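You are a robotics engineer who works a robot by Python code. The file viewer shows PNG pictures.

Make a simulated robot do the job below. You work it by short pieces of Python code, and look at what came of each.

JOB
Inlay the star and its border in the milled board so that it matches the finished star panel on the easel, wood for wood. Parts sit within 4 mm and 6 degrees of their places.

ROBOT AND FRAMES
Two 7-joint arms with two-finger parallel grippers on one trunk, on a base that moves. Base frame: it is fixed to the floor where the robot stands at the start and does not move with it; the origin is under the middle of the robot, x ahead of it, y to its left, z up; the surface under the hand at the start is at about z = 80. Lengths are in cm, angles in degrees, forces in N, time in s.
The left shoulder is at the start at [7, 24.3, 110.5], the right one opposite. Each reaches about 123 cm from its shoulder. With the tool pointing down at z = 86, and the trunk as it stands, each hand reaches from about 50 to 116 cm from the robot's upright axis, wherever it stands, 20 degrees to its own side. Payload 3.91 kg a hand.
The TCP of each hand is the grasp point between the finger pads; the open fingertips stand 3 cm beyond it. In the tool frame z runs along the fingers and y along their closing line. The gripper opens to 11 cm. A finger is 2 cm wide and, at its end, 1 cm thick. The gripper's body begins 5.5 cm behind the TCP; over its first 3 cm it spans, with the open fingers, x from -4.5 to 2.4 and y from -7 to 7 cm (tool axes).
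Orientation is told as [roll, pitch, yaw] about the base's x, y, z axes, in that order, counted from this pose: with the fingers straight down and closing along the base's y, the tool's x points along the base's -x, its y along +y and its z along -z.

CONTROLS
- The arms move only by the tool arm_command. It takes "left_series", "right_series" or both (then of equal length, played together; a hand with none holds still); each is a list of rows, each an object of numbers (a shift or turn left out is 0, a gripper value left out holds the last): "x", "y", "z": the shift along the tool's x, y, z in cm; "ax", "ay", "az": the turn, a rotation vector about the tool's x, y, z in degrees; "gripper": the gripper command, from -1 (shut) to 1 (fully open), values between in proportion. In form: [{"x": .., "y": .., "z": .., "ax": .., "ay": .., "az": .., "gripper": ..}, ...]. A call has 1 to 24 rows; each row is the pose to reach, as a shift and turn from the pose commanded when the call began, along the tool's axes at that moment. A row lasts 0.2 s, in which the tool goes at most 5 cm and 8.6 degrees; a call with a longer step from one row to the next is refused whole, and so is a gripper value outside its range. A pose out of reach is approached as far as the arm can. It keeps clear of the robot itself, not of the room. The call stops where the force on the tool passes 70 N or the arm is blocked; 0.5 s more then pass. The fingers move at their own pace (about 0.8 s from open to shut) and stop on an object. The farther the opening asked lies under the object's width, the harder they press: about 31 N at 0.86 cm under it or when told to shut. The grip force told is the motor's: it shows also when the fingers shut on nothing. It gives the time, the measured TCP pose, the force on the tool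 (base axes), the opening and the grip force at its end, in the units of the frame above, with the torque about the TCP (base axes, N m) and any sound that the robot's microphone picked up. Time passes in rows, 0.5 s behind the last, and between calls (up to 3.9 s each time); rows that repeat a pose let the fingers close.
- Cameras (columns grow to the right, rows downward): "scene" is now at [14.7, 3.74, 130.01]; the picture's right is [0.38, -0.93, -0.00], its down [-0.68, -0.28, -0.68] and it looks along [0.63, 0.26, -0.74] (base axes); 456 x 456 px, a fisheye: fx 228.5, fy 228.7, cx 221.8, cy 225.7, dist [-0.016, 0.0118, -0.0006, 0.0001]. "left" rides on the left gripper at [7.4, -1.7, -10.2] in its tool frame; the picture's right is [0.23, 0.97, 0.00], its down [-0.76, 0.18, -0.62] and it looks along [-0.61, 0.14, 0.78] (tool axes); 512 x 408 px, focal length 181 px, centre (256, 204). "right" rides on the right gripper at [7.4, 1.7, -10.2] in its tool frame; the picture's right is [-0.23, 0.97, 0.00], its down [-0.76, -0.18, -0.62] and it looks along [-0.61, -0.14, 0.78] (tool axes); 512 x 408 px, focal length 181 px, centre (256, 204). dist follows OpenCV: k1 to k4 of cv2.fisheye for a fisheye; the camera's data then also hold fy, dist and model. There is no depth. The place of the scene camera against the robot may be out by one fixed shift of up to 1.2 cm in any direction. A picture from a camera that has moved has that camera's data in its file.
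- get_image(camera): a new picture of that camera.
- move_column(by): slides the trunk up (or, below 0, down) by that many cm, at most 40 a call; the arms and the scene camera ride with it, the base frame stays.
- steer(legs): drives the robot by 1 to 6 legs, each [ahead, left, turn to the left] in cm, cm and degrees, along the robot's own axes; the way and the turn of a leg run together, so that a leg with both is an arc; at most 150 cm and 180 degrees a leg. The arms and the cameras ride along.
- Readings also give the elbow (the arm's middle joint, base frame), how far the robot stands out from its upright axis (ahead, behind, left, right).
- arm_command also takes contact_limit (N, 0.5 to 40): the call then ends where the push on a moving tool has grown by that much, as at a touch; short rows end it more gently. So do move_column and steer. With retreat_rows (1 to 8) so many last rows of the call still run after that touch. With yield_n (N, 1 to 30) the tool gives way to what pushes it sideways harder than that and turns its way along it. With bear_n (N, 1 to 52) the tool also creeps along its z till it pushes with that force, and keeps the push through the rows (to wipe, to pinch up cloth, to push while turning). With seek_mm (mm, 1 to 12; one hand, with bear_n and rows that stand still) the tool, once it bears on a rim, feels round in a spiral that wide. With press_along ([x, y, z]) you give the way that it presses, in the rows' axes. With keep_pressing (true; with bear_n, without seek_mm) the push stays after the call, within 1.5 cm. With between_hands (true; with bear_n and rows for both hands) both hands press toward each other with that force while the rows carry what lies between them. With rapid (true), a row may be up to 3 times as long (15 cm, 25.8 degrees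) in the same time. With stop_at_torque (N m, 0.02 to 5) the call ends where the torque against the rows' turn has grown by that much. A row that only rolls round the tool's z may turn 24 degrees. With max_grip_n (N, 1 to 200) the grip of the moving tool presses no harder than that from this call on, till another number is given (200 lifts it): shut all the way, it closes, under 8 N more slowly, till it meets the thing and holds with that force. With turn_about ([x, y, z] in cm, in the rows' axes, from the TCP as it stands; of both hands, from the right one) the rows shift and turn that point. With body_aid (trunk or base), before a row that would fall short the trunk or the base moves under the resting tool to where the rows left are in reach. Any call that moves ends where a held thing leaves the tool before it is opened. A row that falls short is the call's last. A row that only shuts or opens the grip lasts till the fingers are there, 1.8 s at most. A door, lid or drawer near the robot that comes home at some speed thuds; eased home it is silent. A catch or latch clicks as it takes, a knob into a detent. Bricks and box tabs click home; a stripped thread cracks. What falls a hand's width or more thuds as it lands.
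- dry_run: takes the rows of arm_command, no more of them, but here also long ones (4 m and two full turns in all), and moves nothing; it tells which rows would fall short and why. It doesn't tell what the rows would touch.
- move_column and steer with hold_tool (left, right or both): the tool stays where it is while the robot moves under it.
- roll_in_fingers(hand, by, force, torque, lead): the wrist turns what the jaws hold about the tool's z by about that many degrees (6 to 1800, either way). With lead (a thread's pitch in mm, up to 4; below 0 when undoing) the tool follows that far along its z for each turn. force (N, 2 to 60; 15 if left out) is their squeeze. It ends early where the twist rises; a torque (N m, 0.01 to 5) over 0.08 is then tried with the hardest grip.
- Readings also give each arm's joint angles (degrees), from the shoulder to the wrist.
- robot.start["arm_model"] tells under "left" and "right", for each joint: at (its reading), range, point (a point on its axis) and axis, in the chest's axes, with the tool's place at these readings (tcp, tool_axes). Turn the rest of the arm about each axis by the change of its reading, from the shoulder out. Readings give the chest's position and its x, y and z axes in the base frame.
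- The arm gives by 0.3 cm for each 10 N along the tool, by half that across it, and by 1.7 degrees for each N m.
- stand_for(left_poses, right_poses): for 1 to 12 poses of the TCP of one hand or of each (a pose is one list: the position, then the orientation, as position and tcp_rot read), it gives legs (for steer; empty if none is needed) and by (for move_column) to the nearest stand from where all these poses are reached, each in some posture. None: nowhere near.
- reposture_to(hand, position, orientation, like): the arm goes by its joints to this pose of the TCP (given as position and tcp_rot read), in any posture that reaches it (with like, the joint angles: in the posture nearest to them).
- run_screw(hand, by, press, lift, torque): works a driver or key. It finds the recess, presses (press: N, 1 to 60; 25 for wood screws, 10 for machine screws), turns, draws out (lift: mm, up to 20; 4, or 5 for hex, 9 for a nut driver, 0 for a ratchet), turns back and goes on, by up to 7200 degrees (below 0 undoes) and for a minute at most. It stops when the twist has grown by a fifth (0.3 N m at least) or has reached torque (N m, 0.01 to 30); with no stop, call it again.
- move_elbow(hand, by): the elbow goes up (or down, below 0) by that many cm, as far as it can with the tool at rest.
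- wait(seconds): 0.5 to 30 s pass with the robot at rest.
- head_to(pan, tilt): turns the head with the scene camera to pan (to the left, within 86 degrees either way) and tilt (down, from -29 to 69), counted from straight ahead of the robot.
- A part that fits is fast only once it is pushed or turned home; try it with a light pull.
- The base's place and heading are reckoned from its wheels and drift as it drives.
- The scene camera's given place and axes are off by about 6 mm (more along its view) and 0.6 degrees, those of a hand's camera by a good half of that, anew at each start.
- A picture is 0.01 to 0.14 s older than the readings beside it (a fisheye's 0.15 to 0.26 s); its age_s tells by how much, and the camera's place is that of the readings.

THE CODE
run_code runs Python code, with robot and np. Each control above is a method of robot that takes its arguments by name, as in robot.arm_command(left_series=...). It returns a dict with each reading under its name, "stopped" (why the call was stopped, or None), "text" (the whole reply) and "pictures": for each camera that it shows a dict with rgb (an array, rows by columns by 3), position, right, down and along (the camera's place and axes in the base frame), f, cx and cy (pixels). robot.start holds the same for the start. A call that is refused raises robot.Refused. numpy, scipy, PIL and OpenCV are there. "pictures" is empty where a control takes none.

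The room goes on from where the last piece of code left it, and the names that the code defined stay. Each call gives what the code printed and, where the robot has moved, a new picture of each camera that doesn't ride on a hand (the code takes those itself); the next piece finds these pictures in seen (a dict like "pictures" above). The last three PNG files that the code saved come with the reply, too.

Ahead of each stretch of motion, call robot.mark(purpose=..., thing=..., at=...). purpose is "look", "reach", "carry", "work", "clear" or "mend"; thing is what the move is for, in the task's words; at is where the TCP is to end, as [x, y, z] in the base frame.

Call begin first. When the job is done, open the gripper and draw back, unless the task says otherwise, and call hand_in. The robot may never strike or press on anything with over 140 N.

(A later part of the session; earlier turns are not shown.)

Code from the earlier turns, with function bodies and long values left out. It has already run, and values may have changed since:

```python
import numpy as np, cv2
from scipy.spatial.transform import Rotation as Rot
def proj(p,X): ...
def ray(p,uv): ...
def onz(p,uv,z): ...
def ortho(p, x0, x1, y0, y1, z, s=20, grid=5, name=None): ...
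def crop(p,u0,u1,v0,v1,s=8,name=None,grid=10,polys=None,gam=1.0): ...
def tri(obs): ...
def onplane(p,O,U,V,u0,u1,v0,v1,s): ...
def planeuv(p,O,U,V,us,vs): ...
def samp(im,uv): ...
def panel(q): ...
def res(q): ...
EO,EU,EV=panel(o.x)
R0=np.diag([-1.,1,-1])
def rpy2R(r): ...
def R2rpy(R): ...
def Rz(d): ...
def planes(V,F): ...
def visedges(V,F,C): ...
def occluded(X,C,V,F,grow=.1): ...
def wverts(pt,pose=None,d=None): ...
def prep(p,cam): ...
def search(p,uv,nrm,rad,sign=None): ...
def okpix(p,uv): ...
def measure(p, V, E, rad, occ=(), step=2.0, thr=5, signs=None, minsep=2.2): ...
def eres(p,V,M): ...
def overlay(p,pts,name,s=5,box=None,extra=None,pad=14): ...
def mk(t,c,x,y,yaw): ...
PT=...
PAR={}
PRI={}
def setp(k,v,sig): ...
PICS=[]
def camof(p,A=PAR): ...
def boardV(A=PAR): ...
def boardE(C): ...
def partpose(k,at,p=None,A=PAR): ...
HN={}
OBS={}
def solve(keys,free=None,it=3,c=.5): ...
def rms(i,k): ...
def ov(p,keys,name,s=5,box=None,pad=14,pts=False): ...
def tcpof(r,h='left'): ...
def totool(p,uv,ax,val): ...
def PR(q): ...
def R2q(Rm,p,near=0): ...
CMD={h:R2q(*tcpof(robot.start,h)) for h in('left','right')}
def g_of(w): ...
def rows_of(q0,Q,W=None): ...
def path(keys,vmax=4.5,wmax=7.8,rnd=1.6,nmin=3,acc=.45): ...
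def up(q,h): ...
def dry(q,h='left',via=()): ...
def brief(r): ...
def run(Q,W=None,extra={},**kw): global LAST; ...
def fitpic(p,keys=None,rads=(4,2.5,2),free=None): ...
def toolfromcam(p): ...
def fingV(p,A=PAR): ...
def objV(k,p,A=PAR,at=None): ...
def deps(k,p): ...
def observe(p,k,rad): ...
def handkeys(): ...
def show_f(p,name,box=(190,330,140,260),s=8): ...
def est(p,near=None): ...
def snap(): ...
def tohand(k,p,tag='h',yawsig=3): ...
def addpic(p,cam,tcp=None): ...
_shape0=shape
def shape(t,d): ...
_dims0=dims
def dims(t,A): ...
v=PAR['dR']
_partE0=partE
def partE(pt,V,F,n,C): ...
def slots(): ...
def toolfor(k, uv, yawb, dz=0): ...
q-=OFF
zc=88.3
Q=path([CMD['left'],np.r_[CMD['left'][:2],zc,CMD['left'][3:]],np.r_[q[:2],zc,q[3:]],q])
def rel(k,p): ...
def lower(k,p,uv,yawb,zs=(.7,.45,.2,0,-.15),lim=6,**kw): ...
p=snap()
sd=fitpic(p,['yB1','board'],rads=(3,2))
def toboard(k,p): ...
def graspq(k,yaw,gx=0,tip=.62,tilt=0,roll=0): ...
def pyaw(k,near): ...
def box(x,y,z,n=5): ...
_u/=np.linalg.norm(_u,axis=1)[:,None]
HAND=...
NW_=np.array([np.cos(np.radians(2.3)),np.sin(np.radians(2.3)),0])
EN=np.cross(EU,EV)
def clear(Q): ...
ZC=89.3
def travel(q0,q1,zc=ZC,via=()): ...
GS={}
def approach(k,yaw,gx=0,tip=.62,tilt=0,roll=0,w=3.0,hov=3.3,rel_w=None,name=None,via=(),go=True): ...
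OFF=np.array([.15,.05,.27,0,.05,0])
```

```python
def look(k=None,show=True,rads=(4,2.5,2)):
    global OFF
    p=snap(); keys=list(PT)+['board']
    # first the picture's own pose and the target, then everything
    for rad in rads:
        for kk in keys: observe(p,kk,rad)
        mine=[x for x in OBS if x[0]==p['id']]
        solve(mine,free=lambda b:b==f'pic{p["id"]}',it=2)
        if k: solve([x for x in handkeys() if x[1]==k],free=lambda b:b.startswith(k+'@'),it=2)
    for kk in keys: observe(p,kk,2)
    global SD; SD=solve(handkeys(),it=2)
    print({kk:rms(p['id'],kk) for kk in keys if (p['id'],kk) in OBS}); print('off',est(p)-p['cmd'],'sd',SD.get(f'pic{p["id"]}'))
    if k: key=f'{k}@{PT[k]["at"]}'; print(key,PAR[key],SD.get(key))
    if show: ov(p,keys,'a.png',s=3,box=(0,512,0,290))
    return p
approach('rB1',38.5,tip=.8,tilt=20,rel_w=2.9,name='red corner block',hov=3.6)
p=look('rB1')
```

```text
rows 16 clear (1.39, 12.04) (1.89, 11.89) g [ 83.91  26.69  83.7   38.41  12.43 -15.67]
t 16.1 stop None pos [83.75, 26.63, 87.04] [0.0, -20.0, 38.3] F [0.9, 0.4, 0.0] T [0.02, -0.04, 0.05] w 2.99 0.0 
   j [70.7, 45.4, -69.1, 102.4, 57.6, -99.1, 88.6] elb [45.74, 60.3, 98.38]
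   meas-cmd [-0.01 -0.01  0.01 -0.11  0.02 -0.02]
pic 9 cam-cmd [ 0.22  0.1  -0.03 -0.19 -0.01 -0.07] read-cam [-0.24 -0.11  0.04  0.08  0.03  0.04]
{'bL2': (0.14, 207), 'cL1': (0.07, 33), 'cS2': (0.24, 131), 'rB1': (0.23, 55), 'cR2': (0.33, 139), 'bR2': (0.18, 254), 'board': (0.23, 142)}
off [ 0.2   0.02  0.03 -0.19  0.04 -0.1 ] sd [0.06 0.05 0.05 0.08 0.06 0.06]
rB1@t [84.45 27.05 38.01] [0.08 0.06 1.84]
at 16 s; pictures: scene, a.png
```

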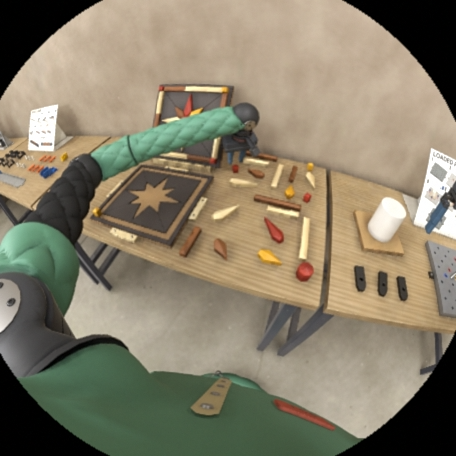

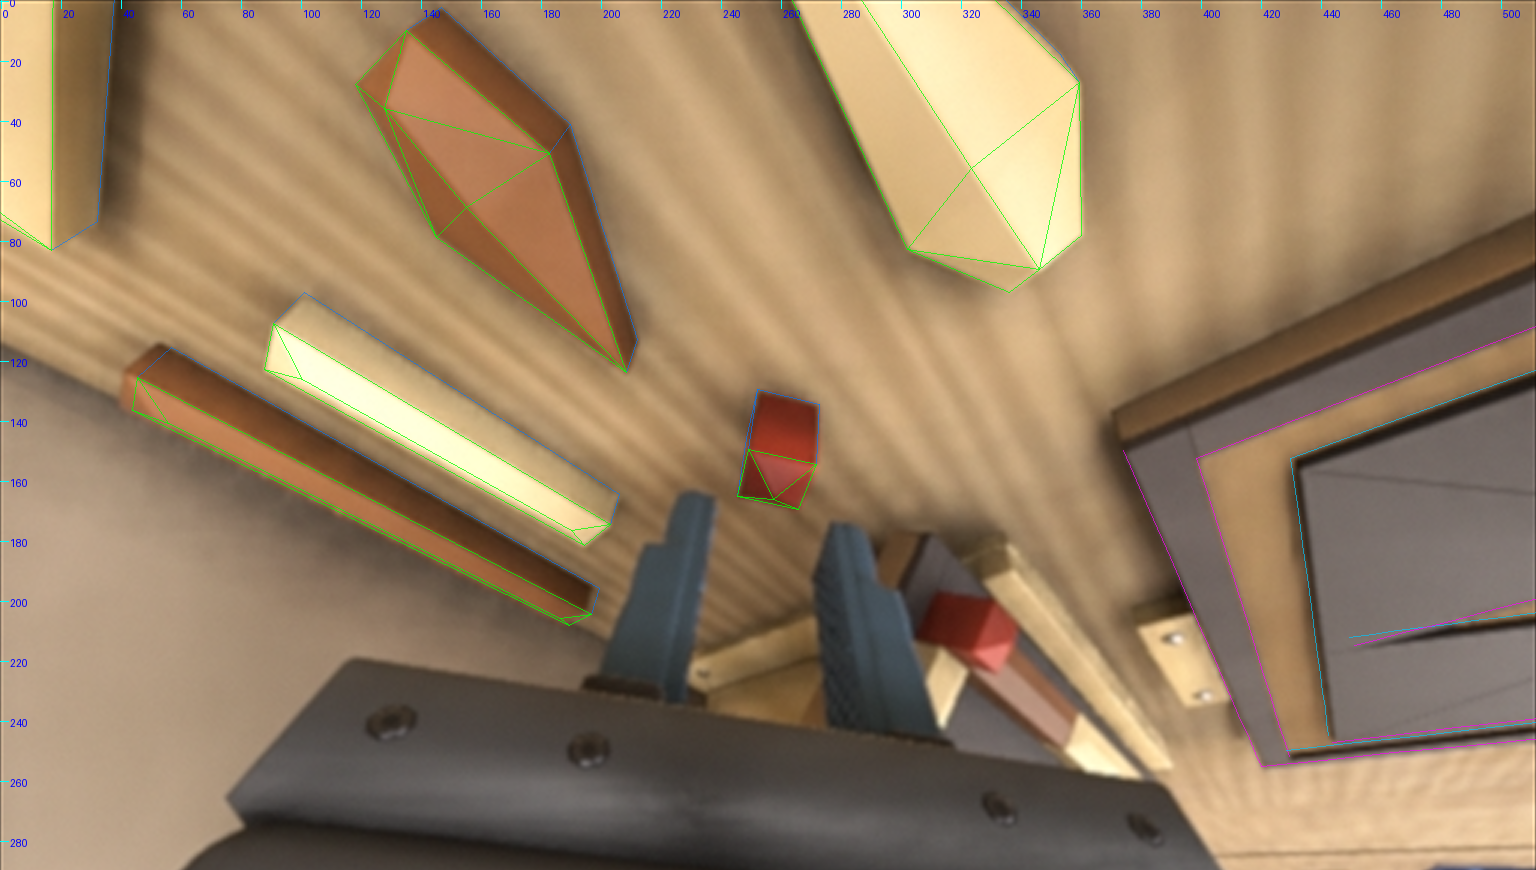

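```python
def grab(p,w=0.,show=True,**kw):
    global OFF
    k=GS['k']; OFF=est(p)-p['cmd']; g=graspq(k,pyaw(k,GS['yaw']),GS['gx'],GS['tip'],GS['tilt'],GS['roll'])-OFF; q0=CMD['left']
    print('corr',g-q0,'clear',clear([g+OFF]))
    Q=list(path([q0,up(g,(q0[2]-g[2])*.62),g],rnd=.4,vmax=1.7,acc=.9))+[g]
    r=run(Q+[g],[None]*len(Q)+[w],**kw)
    if r['stopped']: return None
    return inhand(k,show)
def inhand(k,show=True,tag='h'):
    p=snap(); keys=[x for x in list(PT)+['board'] if x!=k]
    for rad in(3,2):
        for kk in keys: observe(p,kk,rad)
        solve([x for x in OBS if x[0]==p['id']],free=lambda b:b==f'pic{p["id"]}',it=2)
    Rm,t=partpose(k,PT[k]['at']); e=est(p); Rt=PR(e); key=f'{k}@{tag}'; ray_=PT[k]['t'][0]=='R'
    y0=PAR[f'{k}@{PT[k]["at"]}'][2]; dy=e[3]-pyaw(k,e[3])
    HN[key]=Rt.T@Rz(y0+dy); v=Rt.T@(t-e[:3]); print('in hand from table pose',v,'yaw off',dy); v[1]=0
    setp(key,np.r_[v,0,0,0],[.2,.15 if ray_ else .04,.06,.6,.6,4 if ray_ else .4]); PT[k]['at']=tag; p['state'][k]=tag
    for rad in(4,2.5,2):
        observe(p,k,rad); sd=solve([(p['id'],k)],free=lambda b:b==key,it=3)
    print(key,PAR[key],sd[key],rms(p['id'],k))
    if show: ov(p,[k],'b.png',s=10 if PT[k]['t'] in'BC' else 6,pad=22)
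    return p
def carry(k,uv,yawb,near,dz=1.0,zc=ZC,via=(),show=True,go=True):
    q=R2q(*toolfor(k,uv,yawb,dz),near=near); GS.update(uv=uv,yawb=yawb); q0=CMD['left']
    Q=list(travel(q0,q-OFFB,zc=zc,via=via)); print('rows',len(Q),'clear',clear(Q),clear([up(q,-dz)]),'q',q)
    d=robot.dry_run(left_series=rows_of(q0,Q[:24]))['text']
    if d!='every row is in reach' or not go or min(clear(Q))<.5: print(d); return
    robot.mark(purpose='carry',thing=GS['name'],at=up(q,-dz)[:3].tolist())
    for i in range(0,len(Q),24):
        if run(Q[i:i+24])['stopped']: return
    p=look(k,show=show); print('rel',rel(k,p),'target',np.round(uv,2),yawb); return p
OFFB=np.array([.2,0,.15,0,0,0])
p=grab(p)
```

```text
corr [-0.02 -0.01 -3.35 -0.21 -0.1   0.02] clear (1.88, 11.88)
t 17.5 stop None pos [83.89, 26.52, 83.83] [0.1, -20.0, 38.3] F [-0.5, -0.1, 0.8] T [-0.02, 0.0, 0.02] w 1.81 31.2 
   j [69.0, 45.3, -70.5, 101.9, 56.0, -96.8, 89.0] elb [45.39, 60.68, 96.93]
   meas-cmd [ 0.14 -0.11  0.15  0.12  0.2   0.02]
pic 10 cam-cmd [ 0.26  0.04  0.16  0.    0.05 -0.07] read-cam [-0.12 -0.15 -0.    0.12  0.14  0.09]
in hand from table pose [0.68 0.08 3.63] yaw off 0.20511866127750267
rB1@h [ 0.7   0.    3.64  0.1   0.11 -0.02] [0.04 0.02 0.05 0.52 0.57 0.4 ] (0.27, 48)
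at 18 s; pictures: scene, b.png
```

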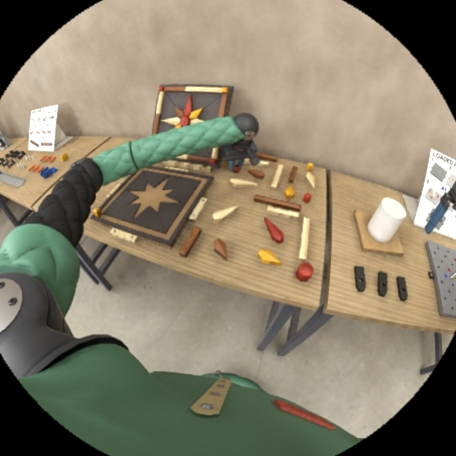

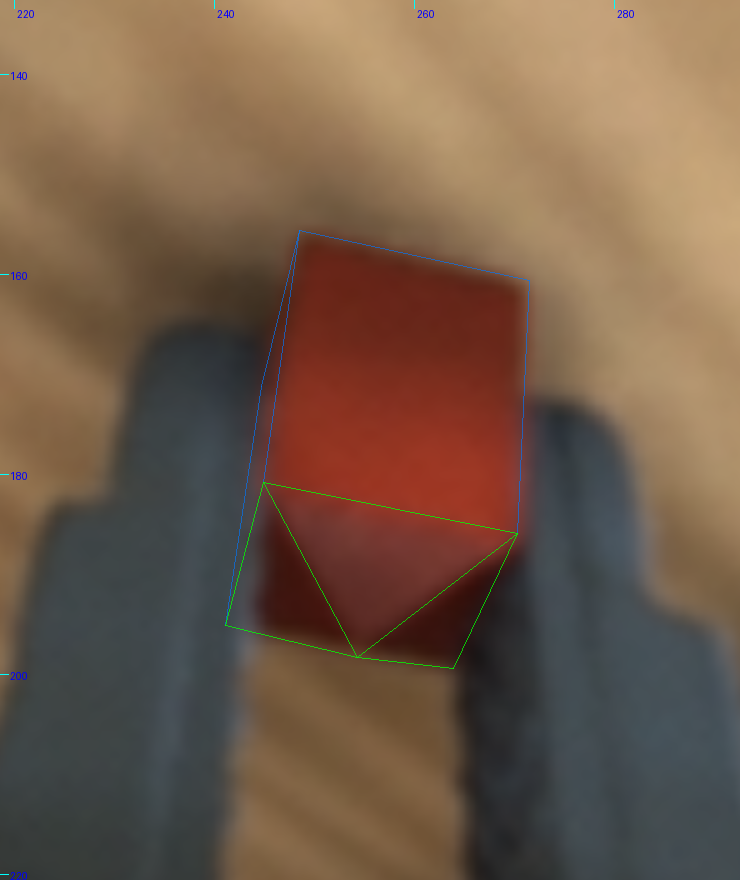

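```python
p=carry('rB1',slots()[0]['NW'],0,near=2,via=[[76,33,ZC,28,9,-18]])
ov(p,['rB1','board'],'b.png',s=10,box=(205,315,125,225));
```

```text
rows 13 clear (2.08, 12.06) (5.38, 25.0) q [ 72.23  62.1   86.02   2.37   1.   -20.08]
t 21.1 stop None pos [71.95, 61.9, 86.2] [0.0, -20.1, 2.7] F [-0.9, 0.1, -0.9] T [0.01, 0.01, 0.0] w 1.81 31.1 
   j [61.7, 81.9, -65.2, 105.4, 76.1, -69.4, 27.3] elb [17.61, 77.21, 106.89]
   meas-cmd [-0.08 -0.2   0.33  0.33 -0.06  0.  ]
pic 11 cam-cmd [ 0.04 -0.08  0.45  0.3  -0.08 -0.18] read-cam [-0.12 -0.12 -0.12  0.04  0.02  0.18]
{'rB1': (0.22, 43), 'board': (0.08, 170)}
off [ 0.06 -0.04  0.37  0.3  -0.06 -0.15] sd [0.07 0.06 0.07 0.09 0.09 0.07]
rB1@h [0.7  0.01 3.63 0.02 0.32 0.03] [0.06 0.02 0.06 0.49 0.55 0.39]
rel [13.65 13.75  1.19  0.25 -0.08  0.06] target [13.77 13.77] 0
at 21 s; pictures: scene, a.png, b.png
```

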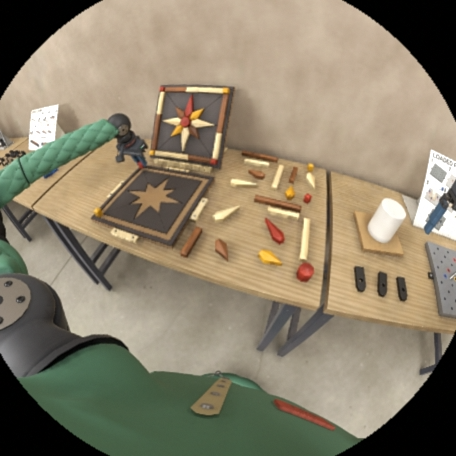

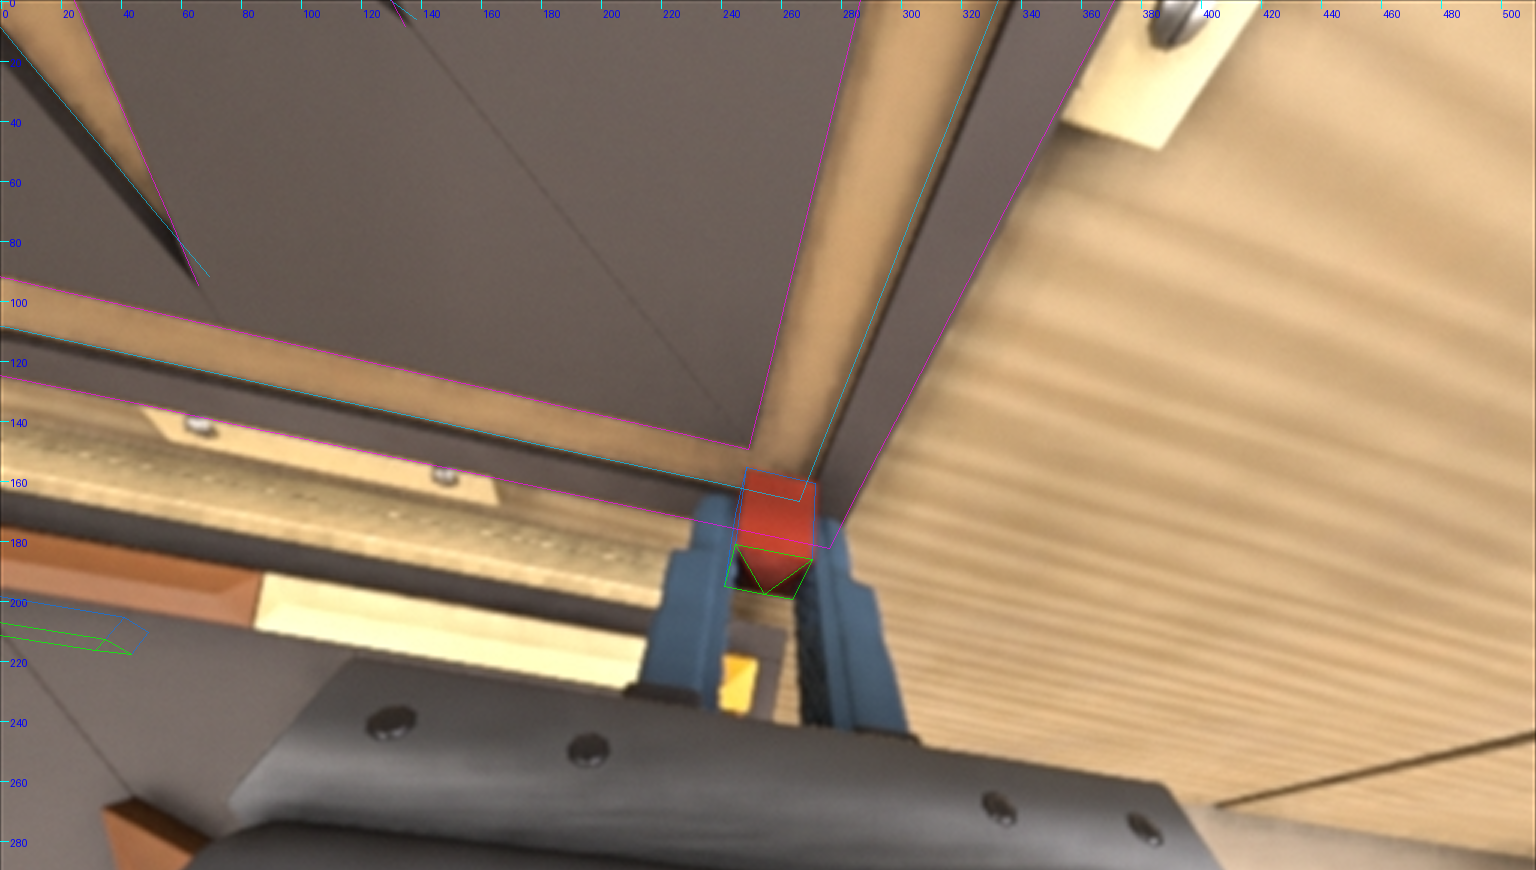

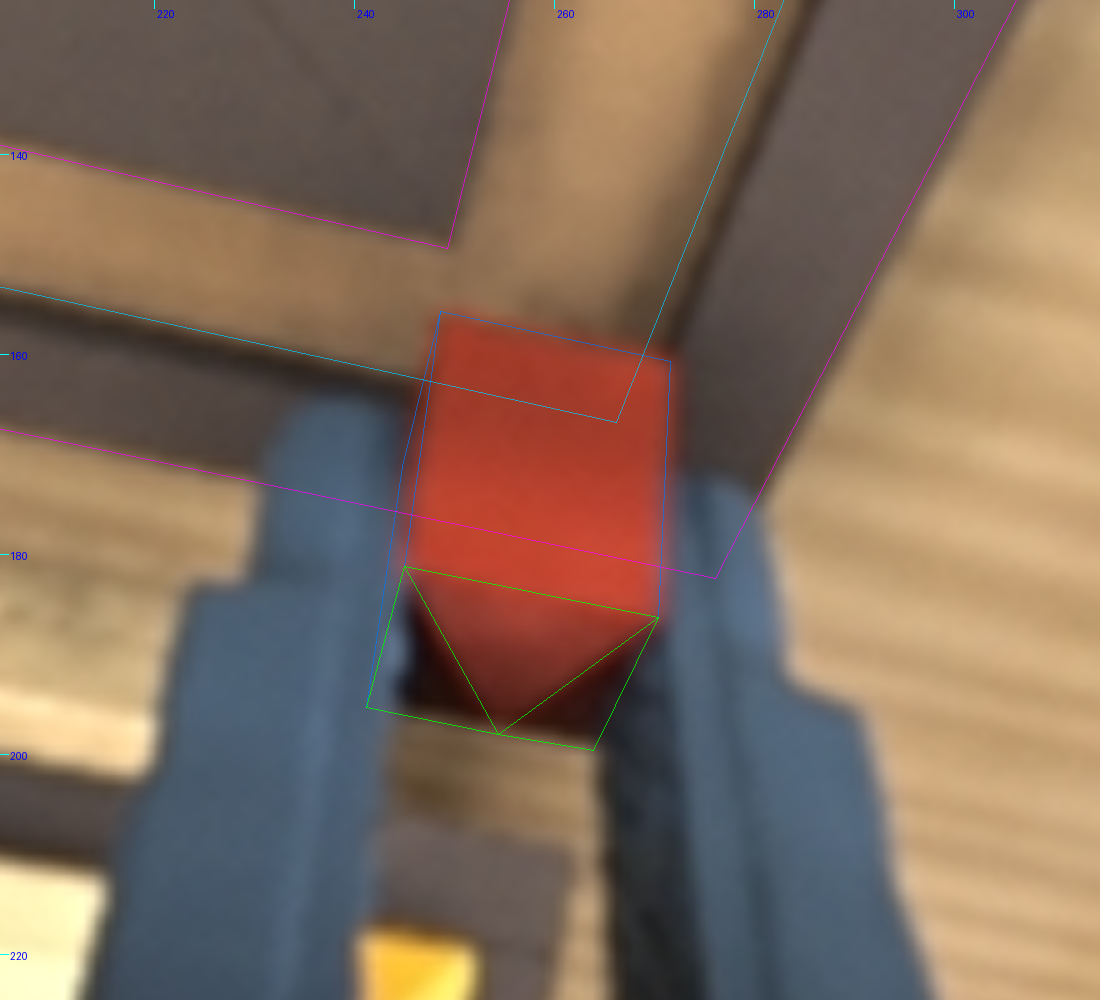

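```python
def seat(p,uv=None,yawb=None,zs=(.7,.45,.2,0,-.12),show=True,**kw):
    k=GS['k']; r=lower(k,p,GS['uv'] if uv is None else uv,GS['yawb'] if yawb is None else yawb,zs=zs,**kw)
    return check(k,show)
def check(k,show=True):
    p=snap(); keys=list(PT)+['board']
    for rad in(3,2):
        for kk in keys: observe(p,kk,rad)
        solve([x for x in OBS if x[0]==p['id']],free=lambda b:b==f'pic{p["id"]}',it=2)
    print('rms',rms(p['id'],k) if (p['id'],k) in OBS else None,rms(p['id'],'board'),'off',est(p)-p['cmd'],'REL',rel(k,p))
    if show:
        UV=proj(camof(p),objV(k,p)[0]); ext=np.nanmax(np.ptp(UV,axis=0))
        al=UV; box=(max(int(al[:,0].min())-35,0),min(int(al[:,0].max())+35,512),max(int(al[:,1].min())-25,0),min(int(al[:,1].max())+25,260))
        ov(p,keys,'c.png',s=int(np.clip(1000/(ext+60),4,10)),box=box)
    return p
p=seat(p,uv=(13.75,13.76))
```

```text
rel [13.65 13.75  1.19  0.25 -0.08  0.06] target [13.75 13.76] 0 corr [ 0.1   0.02 -0.49 -0.27 -0.01 -0.06]
t 22.3 stop None pos [72.09, 62.06, 85.05] [0.4, -20.1, 2.0] F [0.5, 1.2, 5.5] T [0.01, 0.0, 0.02] w 1.81 31.0 
   j [60.9, 81.6, -65.5, 104.9, 75.5, -68.7, 26.7] elb [17.67, 77.29, 106.53]
   meas-cmd [-0.03 -0.05  0.49 -0.03  0.12  0.07]
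pic 12 cam-cmd [ 0.17  0.    0.46 -0.01  0.17  0.17] read-cam [-0.2  -0.06  0.03 -0.02 -0.05 -0.1 ]
rms (0.18, 43) (0.08, 152) off [ 0.14 -0.05  0.5  -0.01  0.16  0.18] REL [13.81 13.76  0.01 -0.25  0.34  0.32]
at 22 s; pictures: scene, c.png
```

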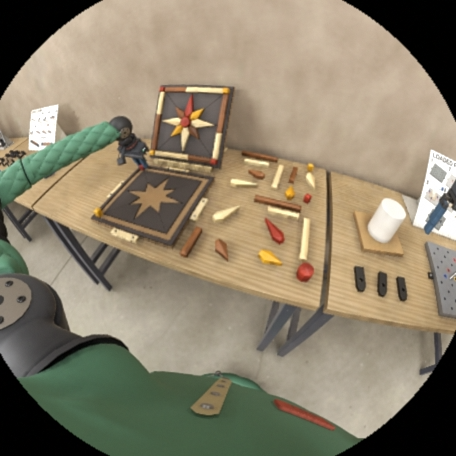

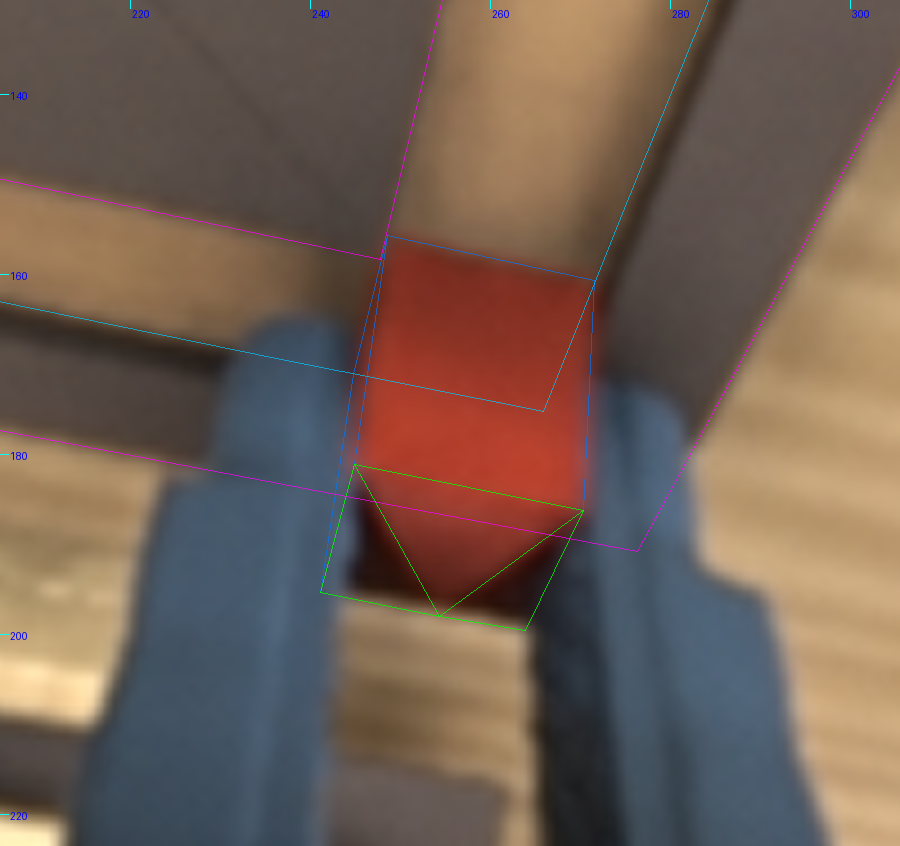

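```python
toboard('rB1',p);OFF=np.array([.15,.03,.15,0,0,0])
PAR['bL2@t'][1]-=.6
for i in(1,9): observe(PICS[i],'bL2',3)
solve([k for k in handkeys() if k[1]=='bL2'],free=lambda b:b=='bL2@t');print(PAR['bL2@t'],PAR['yB2@t'])
approach('yB2',11,tip=.8,tilt=20,rel_w=2.9,name='yellow corner block',hov=3.6,w=3.2,via=[[77,33,ZC,6,2,-20]])
p=look('yB2');ov(p,['yB2'],'b.png',s=10,pad=30);
```

```text
[98.66 21.32 91.13] [98.07 -0.28 11.21]
rows 20 clear (2.16, 1.62) (27.64, 1.46) g [ 97.44  -0.4   83.74  11.21   3.89 -19.62]
t 28.1 stop None pos [97.42, -0.47, 87.5] [0.0, -20.2, 11.2] F [0.2, 0.7, 0.1] T [0.01, 0.01, 0.01] w 3.2 0.1 
   j [75.8, 17.0, -71.8, 75.2, 54.3, -90.5, 64.1] elb [58.68, 36.42, 98.91]
   meas-cmd [ 0.13 -0.04  0.31 -0.01  0.03 -0.2 ]
pic 13 cam-cmd [ 0.24  0.04  0.24  0.06  0.15 -0.2 ] read-cam [-0.11 -0.08  0.07 -0.08 -0.11  0.  ]
{'bL2': (0.12, 175), 'cL1': (0.19, 82), 'cS2': (0.12, 104), 'bS2': (0.24, 279), 'yB2': (0.5, 38), 'cR3': (0.22, 132)}
off [ 0.28 -0.03  0.25 -0.06  0.08 -0.24] sd [0.07 0.05 0.06 0.08 0.08 0.07]
yB2@t [98.34 -0.23 17.92] [0.11 0.07 2.46]
at 28 s; pictures: scene, a.png, b.png
```

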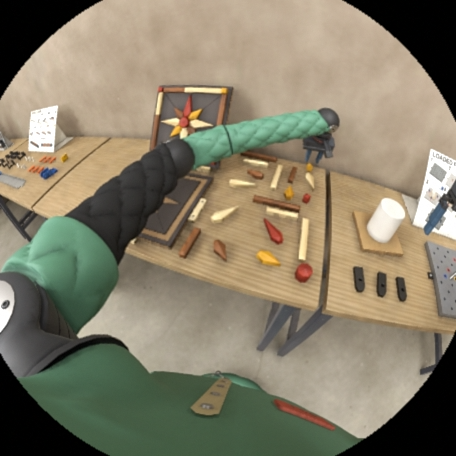

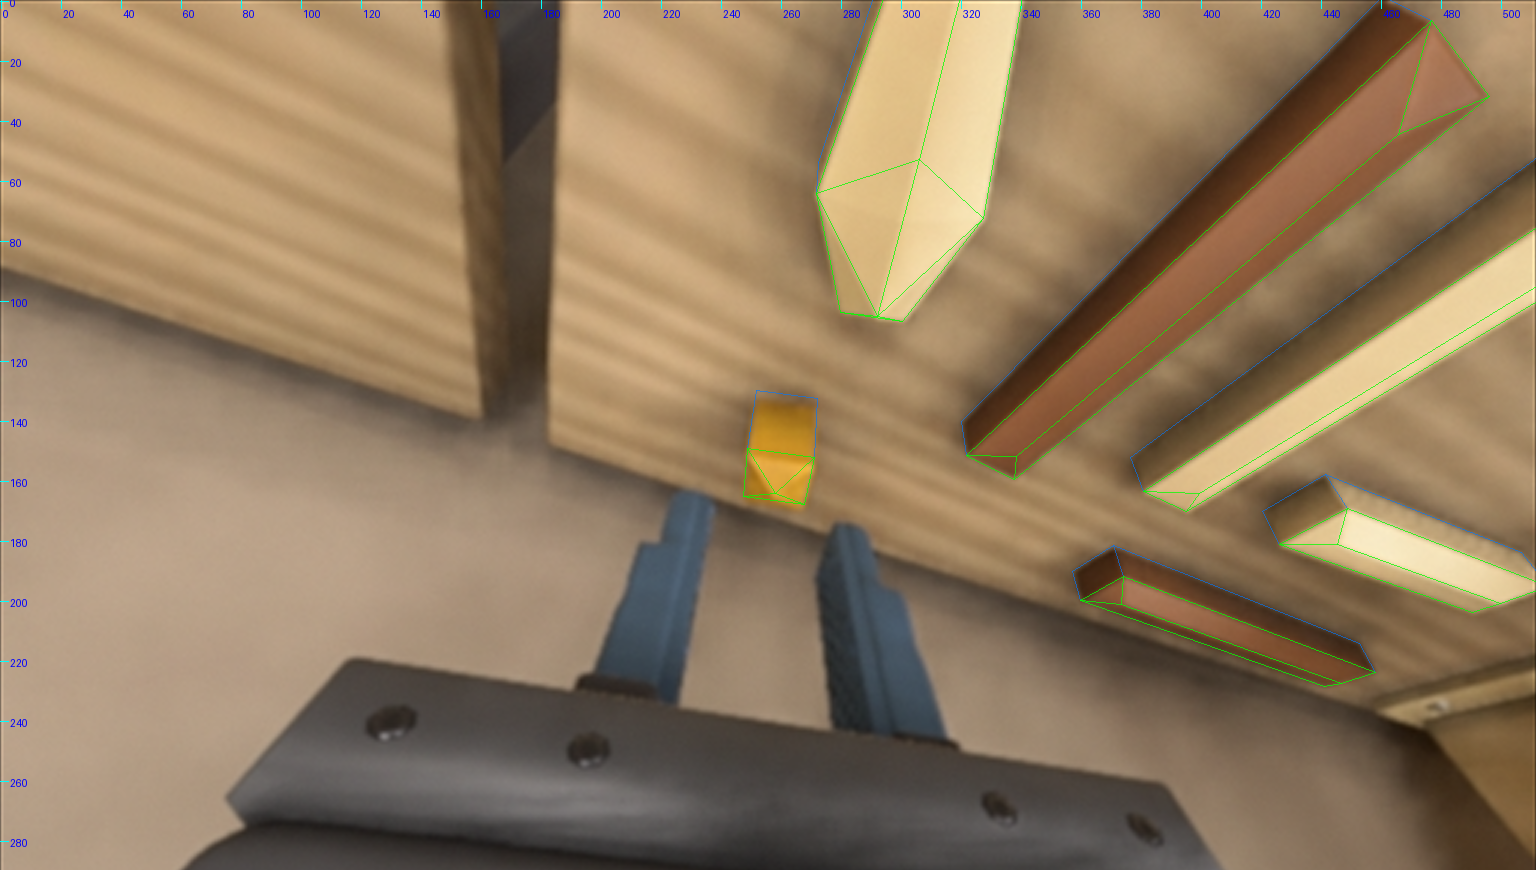

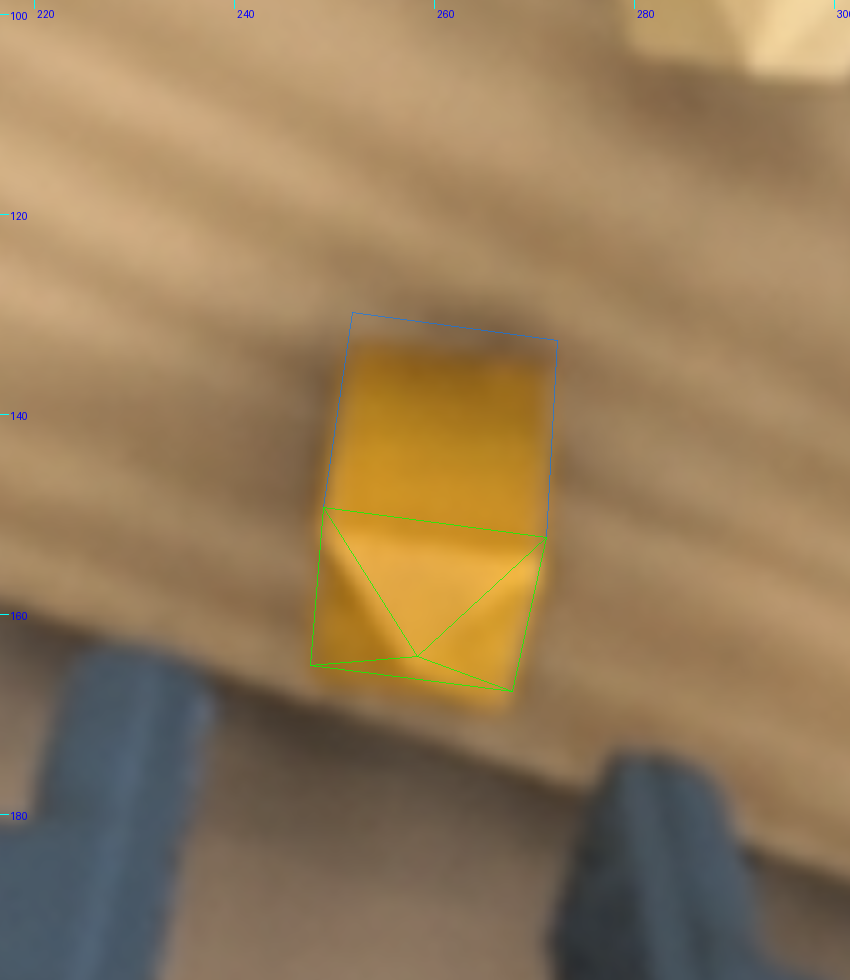

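```python
def score(p,k):
    q=camof(p);V,F,n=objV(k,p);E=[e for e in partE(dict(PT[k],inlaid=p['state'][k][0]=='b'),V,F,n,q['position']) if e[2]>0];UV=proj(q,V);A=[];N=[];Wt=[]
    for i,j,w in E:
        d=UV[j]-UV[i];ln=np.hypot(*d)
        if not np.isfinite(ln) or ln<3: continue
        m=int(min(ln/2,25))+1;t=(np.arange(m)+.5)/m;A.append(UV[i]+t[:,None]*d);N.append(np.tile([-d[1]/ln,d[0]/ln],(m,1)));Wt.append(np.full(m,w))
    A=np.vstack(A);N=np.vstack(N);Wt=np.concatenate(Wt)*okpix(q,A)
    a_=samp(p['sm'],(A+N*.8)[None])[0];b_=samp(p['sm'],(A-N*.8)[None])[0]
    return (np.sqrt(np.linalg.norm(a_-b_,axis=1))*Wt).sum()/(Wt.sum()+5)
def coarse(p,k,r=.6,st=.12,yaws=(0,)):
    key=f'{k}@{p["state"][k]}';v0=PAR[key].copy();best=(-1,None);hand=p['state'][k][0]=='h'
    for dy in yaws:
        for a_ in np.arange(-r,r+1e-6,st):
            for b_ in (np.arange(-r,r+1e-6,st) if not hand else (-.15,0,.15)):
                PAR[key][:]=v0;PAR[key][0]+=a_;PAR[key][1]+=b_;PAR[key][-1]+=dy;s=score(p,k)
                if s>best[0]: best=(s,PAR[key].copy())
    PAR[key][:]=best[1];print('coarse',k,best[1]-v0,round(float(best[0]),2))
    return np.abs(best[1]-v0)[:2].max()
def refit(k,p,**kw):
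    coarse(p,k,**kw); key=f'{k}@{p["state"][k]}'
    for rad in(2.5,2):
        ids=[x['id'] for x in PICS if x['cam']!='scene' and x['state'][k]==p['state'][k]]
        for i in ids: observe(PICS[i],k,rad)
        sd=solve([(i,k) for i in ids],free=lambda b:b==key)
    print(key,PAR[key],sd[key],rms(p['id'],k))
refit('yB2',p,yaws=(-4,0,4));ov(p,['yB2'],'b.png',s=10,pad=30);
print(onz(camof(p),[(183,147),(300,184),(450,232),(160,139)],PAR['zt'][0])@NW_)
```

```text
coarse yB2 [0.24 0.12 0.  ] 5.04
yB2@t [98.56 -0.17 17.62] [0.03 0.02 1.97] (0.14, 50)
[102.55 102.36 102.1  102.48]
at 28 s; pictures: b.png
```

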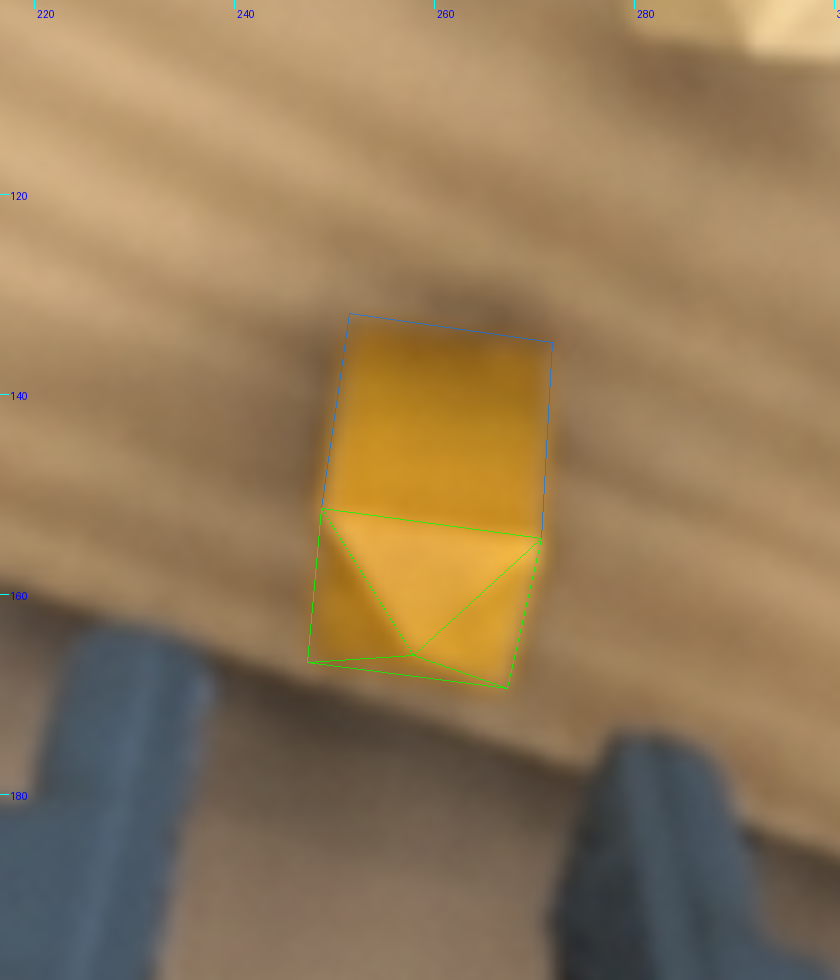

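```python
for t in(20,24,26): print(t,clear([graspq('yB2',17.6,0,.8,t)]))
GS['tilt']=24;GS['yaw']=17.6
p=grab(p)
```

```text
20 (27.5, 0.4)
24 (27.6, 0.98)
26 (27.66, 1.27)
corr [ 0.27  0.07 -3.7   6.47  3.3  -3.02] clear (27.6, 0.97)
t 29.7 stop None pos [97.65, -0.46, 83.72] [0.1, -23.7, 17.6] F [0.4, -0.5, -0.3] T [0.0, -0.01, 0.0] w 1.79 30.9 
   j [74.2, 16.7, -74.0, 75.2, 49.4, -89.0, 71.8] elb [58.14, 36.31, 97.51]
   meas-cmd [ 0.09 -0.1   0.23 -0.06  0.07  0.08]
pic 14 cam-cmd [ 0.14 -0.1   0.31 -0.08  0.1  -0.01] read-cam [-0.05  0.   -0.09  0.02 -0.03  0.09]
in hand from table pose [ 0.65 -0.14  3.64] yaw off -0.08116668269105176
yB2@h [ 0.66  0.01  3.65 -0.08  0.14  0.06] [0.05 0.02 0.06 0.53 0.57 0.39] (0.34, 46)
at 30 s; pictures: scene, b.png
```

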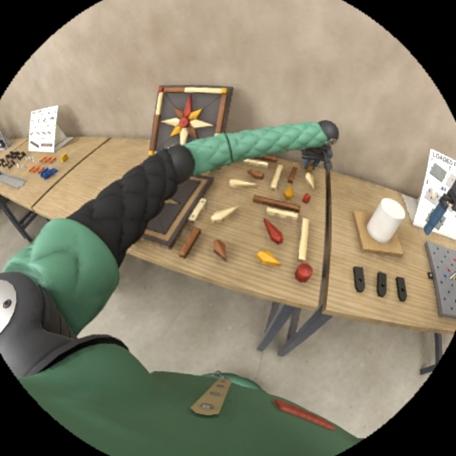

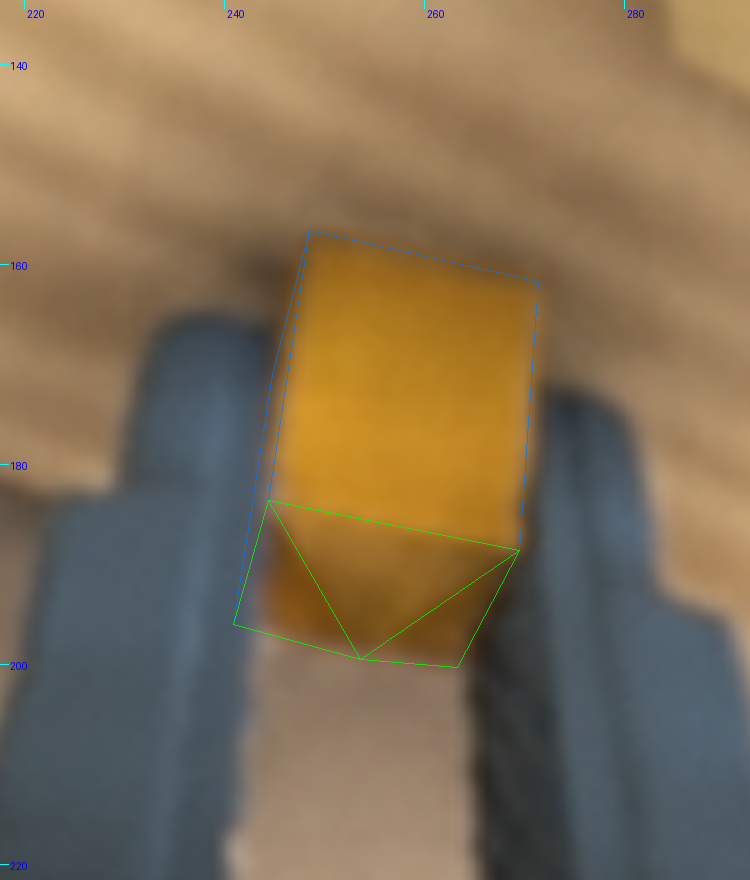

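```python
p=carry('yB2',slots()[0]['NE'],0,near=2)
ov(p,['yB2','board'],'b.png',s=10,box=(205,315,125,225));
```

```text
rows 14 clear (3.58, 1.22) (5.53, 25.65) q [ 73.04  34.59  85.99   2.41   1.01 -23.96]
t 33.6 stop None pos [72.95, 34.52, 86.01] [0.2, -24.2, 2.4] F [0.1, 0.4, -0.1] T [-0.03, 0.0, 0.0] w 1.79 30.8 
   j [64.2, 64.6, -67.3, 119.9, 60.0, -80.7, 56.1] elb [31.35, 71.81, 100.33]
   meas-cmd [ 0.11 -0.07  0.17  0.04  0.21 -0.21]
pic 15 cam-cmd [ 0.17  0.13  0.26  0.17  0.11 -0.14] read-cam [-0.06 -0.19 -0.09 -0.13  0.1  -0.07]
{'bL2': (0.03, 9), 'cL1': (0.31, 109), 'cS2': (0.49, 52), 'bS2': (0.32, 85), 'rB1': (0.21, 12), 'yB2': (0.18, 44), 'cR2': (0.24, 105), 'bR2': (0.17, 75), 'board': (0.06, 272)}
off [ 0.25  0.14  0.15  0.12  0.11 -0.13] sd [0.04 0.03 0.03 0.06 0.05 0.04]
yB2@h [ 0.68  0.02  3.65 -0.13  0.19  0.1 ] [0.06 0.02 0.05 0.51 0.54 0.39]
rel [ 13.82 -13.6    1.     0.12   0.12  -0.09] target [ 13.75 -13.75] 0
at 34 s; pictures: scene, a.png, b.png
```

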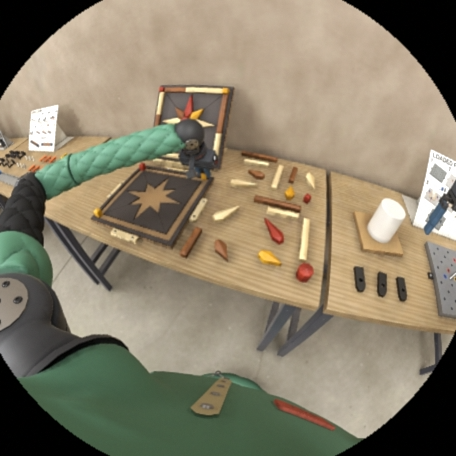

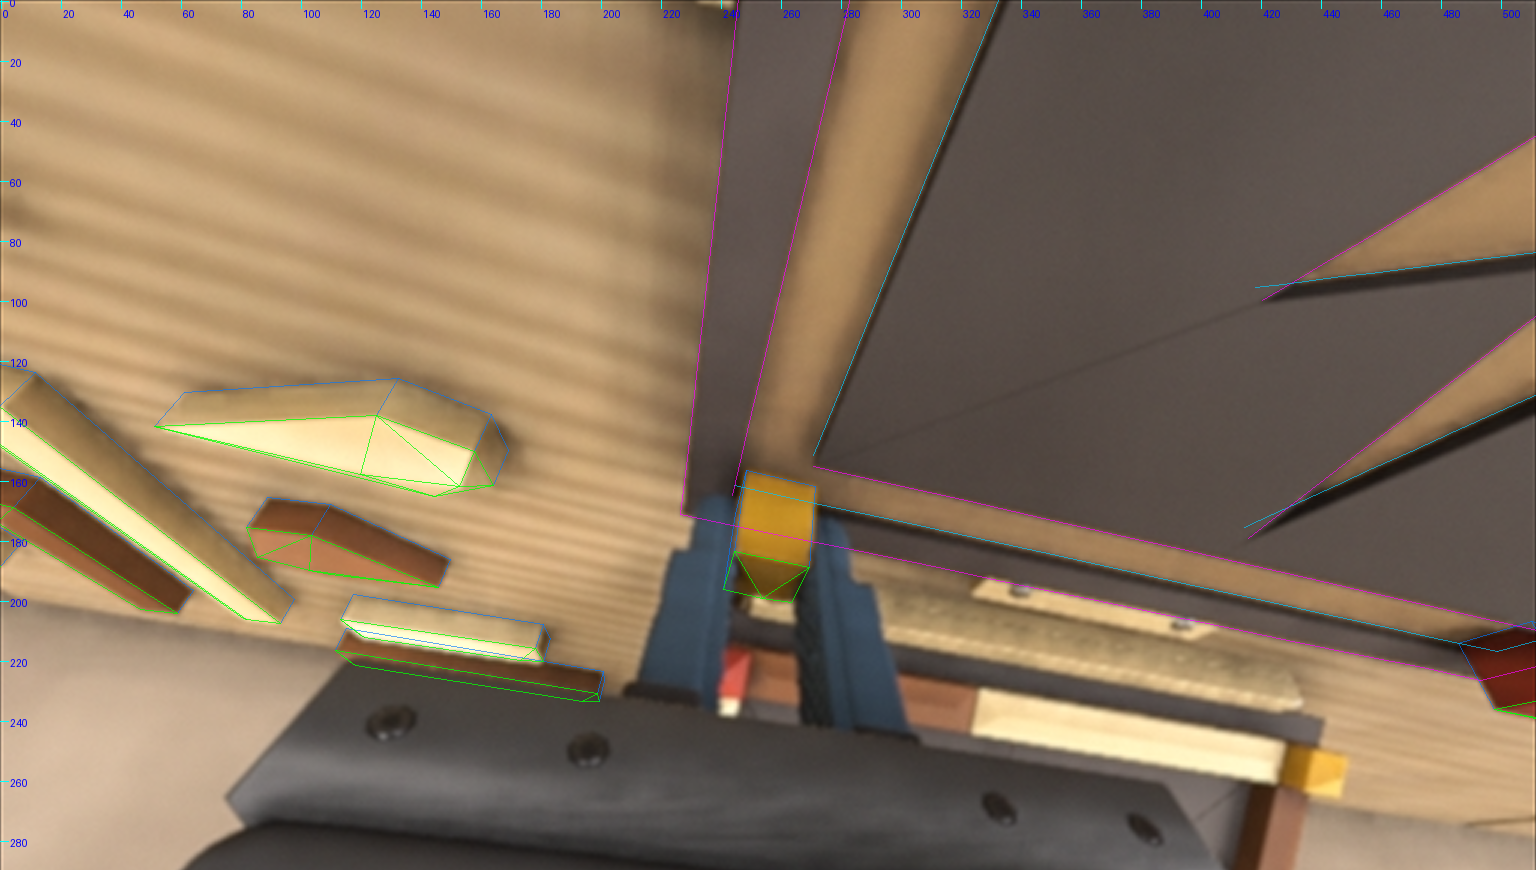

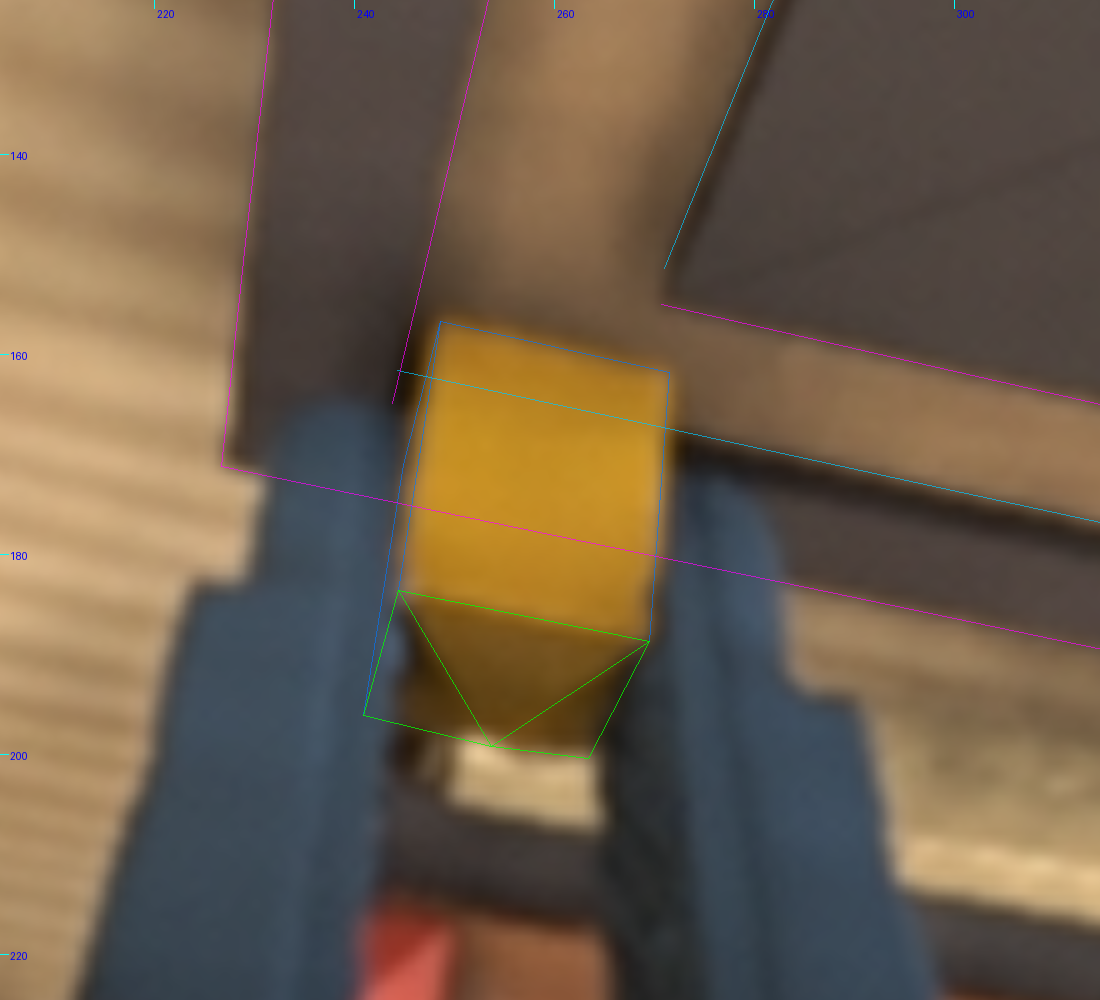

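```python
p=seat(p)
```

```text
rel [ 13.82 -13.6    1.     0.12   0.12  -0.09] target [ 13.75 -13.75] 0 corr [-0.05 -0.14 -0.3  -0.09 -0.16  0.08]
t 35.1 stop stopped in row 5 (left hand): the force on the tool changed by as much as was asked; the commanded pose now lies on the row's line, as far along as the tool got pos [72.98, 34.45, 85.41] [0.3, -24.2, 2.4] F [0.9, 2.1, -0.7] T [0.1, 0.02, 0.02] w 1.79 31.2 
   j [63.7, 64.3, -67.4, 119.8, 59.3, -80.6, 56.3] elb [31.4, 71.44, 100.19]
   meas-cmd [ 0.19  0.01  0.69  0.15  0.47 -0.29]
pic 16 cam-cmd [-0.04  0.01 -0.06  0.08 -0.02  0.18] read-cam [ 0.04 -0.01  0.06 -0.08  0.02 -0.18]
rms (0.16, 42) (0.06, 260) off [ 0.11  0.07 -0.07  0.09 -0.    0.1 ] REL [ 13.8  -13.8    0.35   0.19   0.3   -0.08]
at 35 s; pictures: scene, c.png
```

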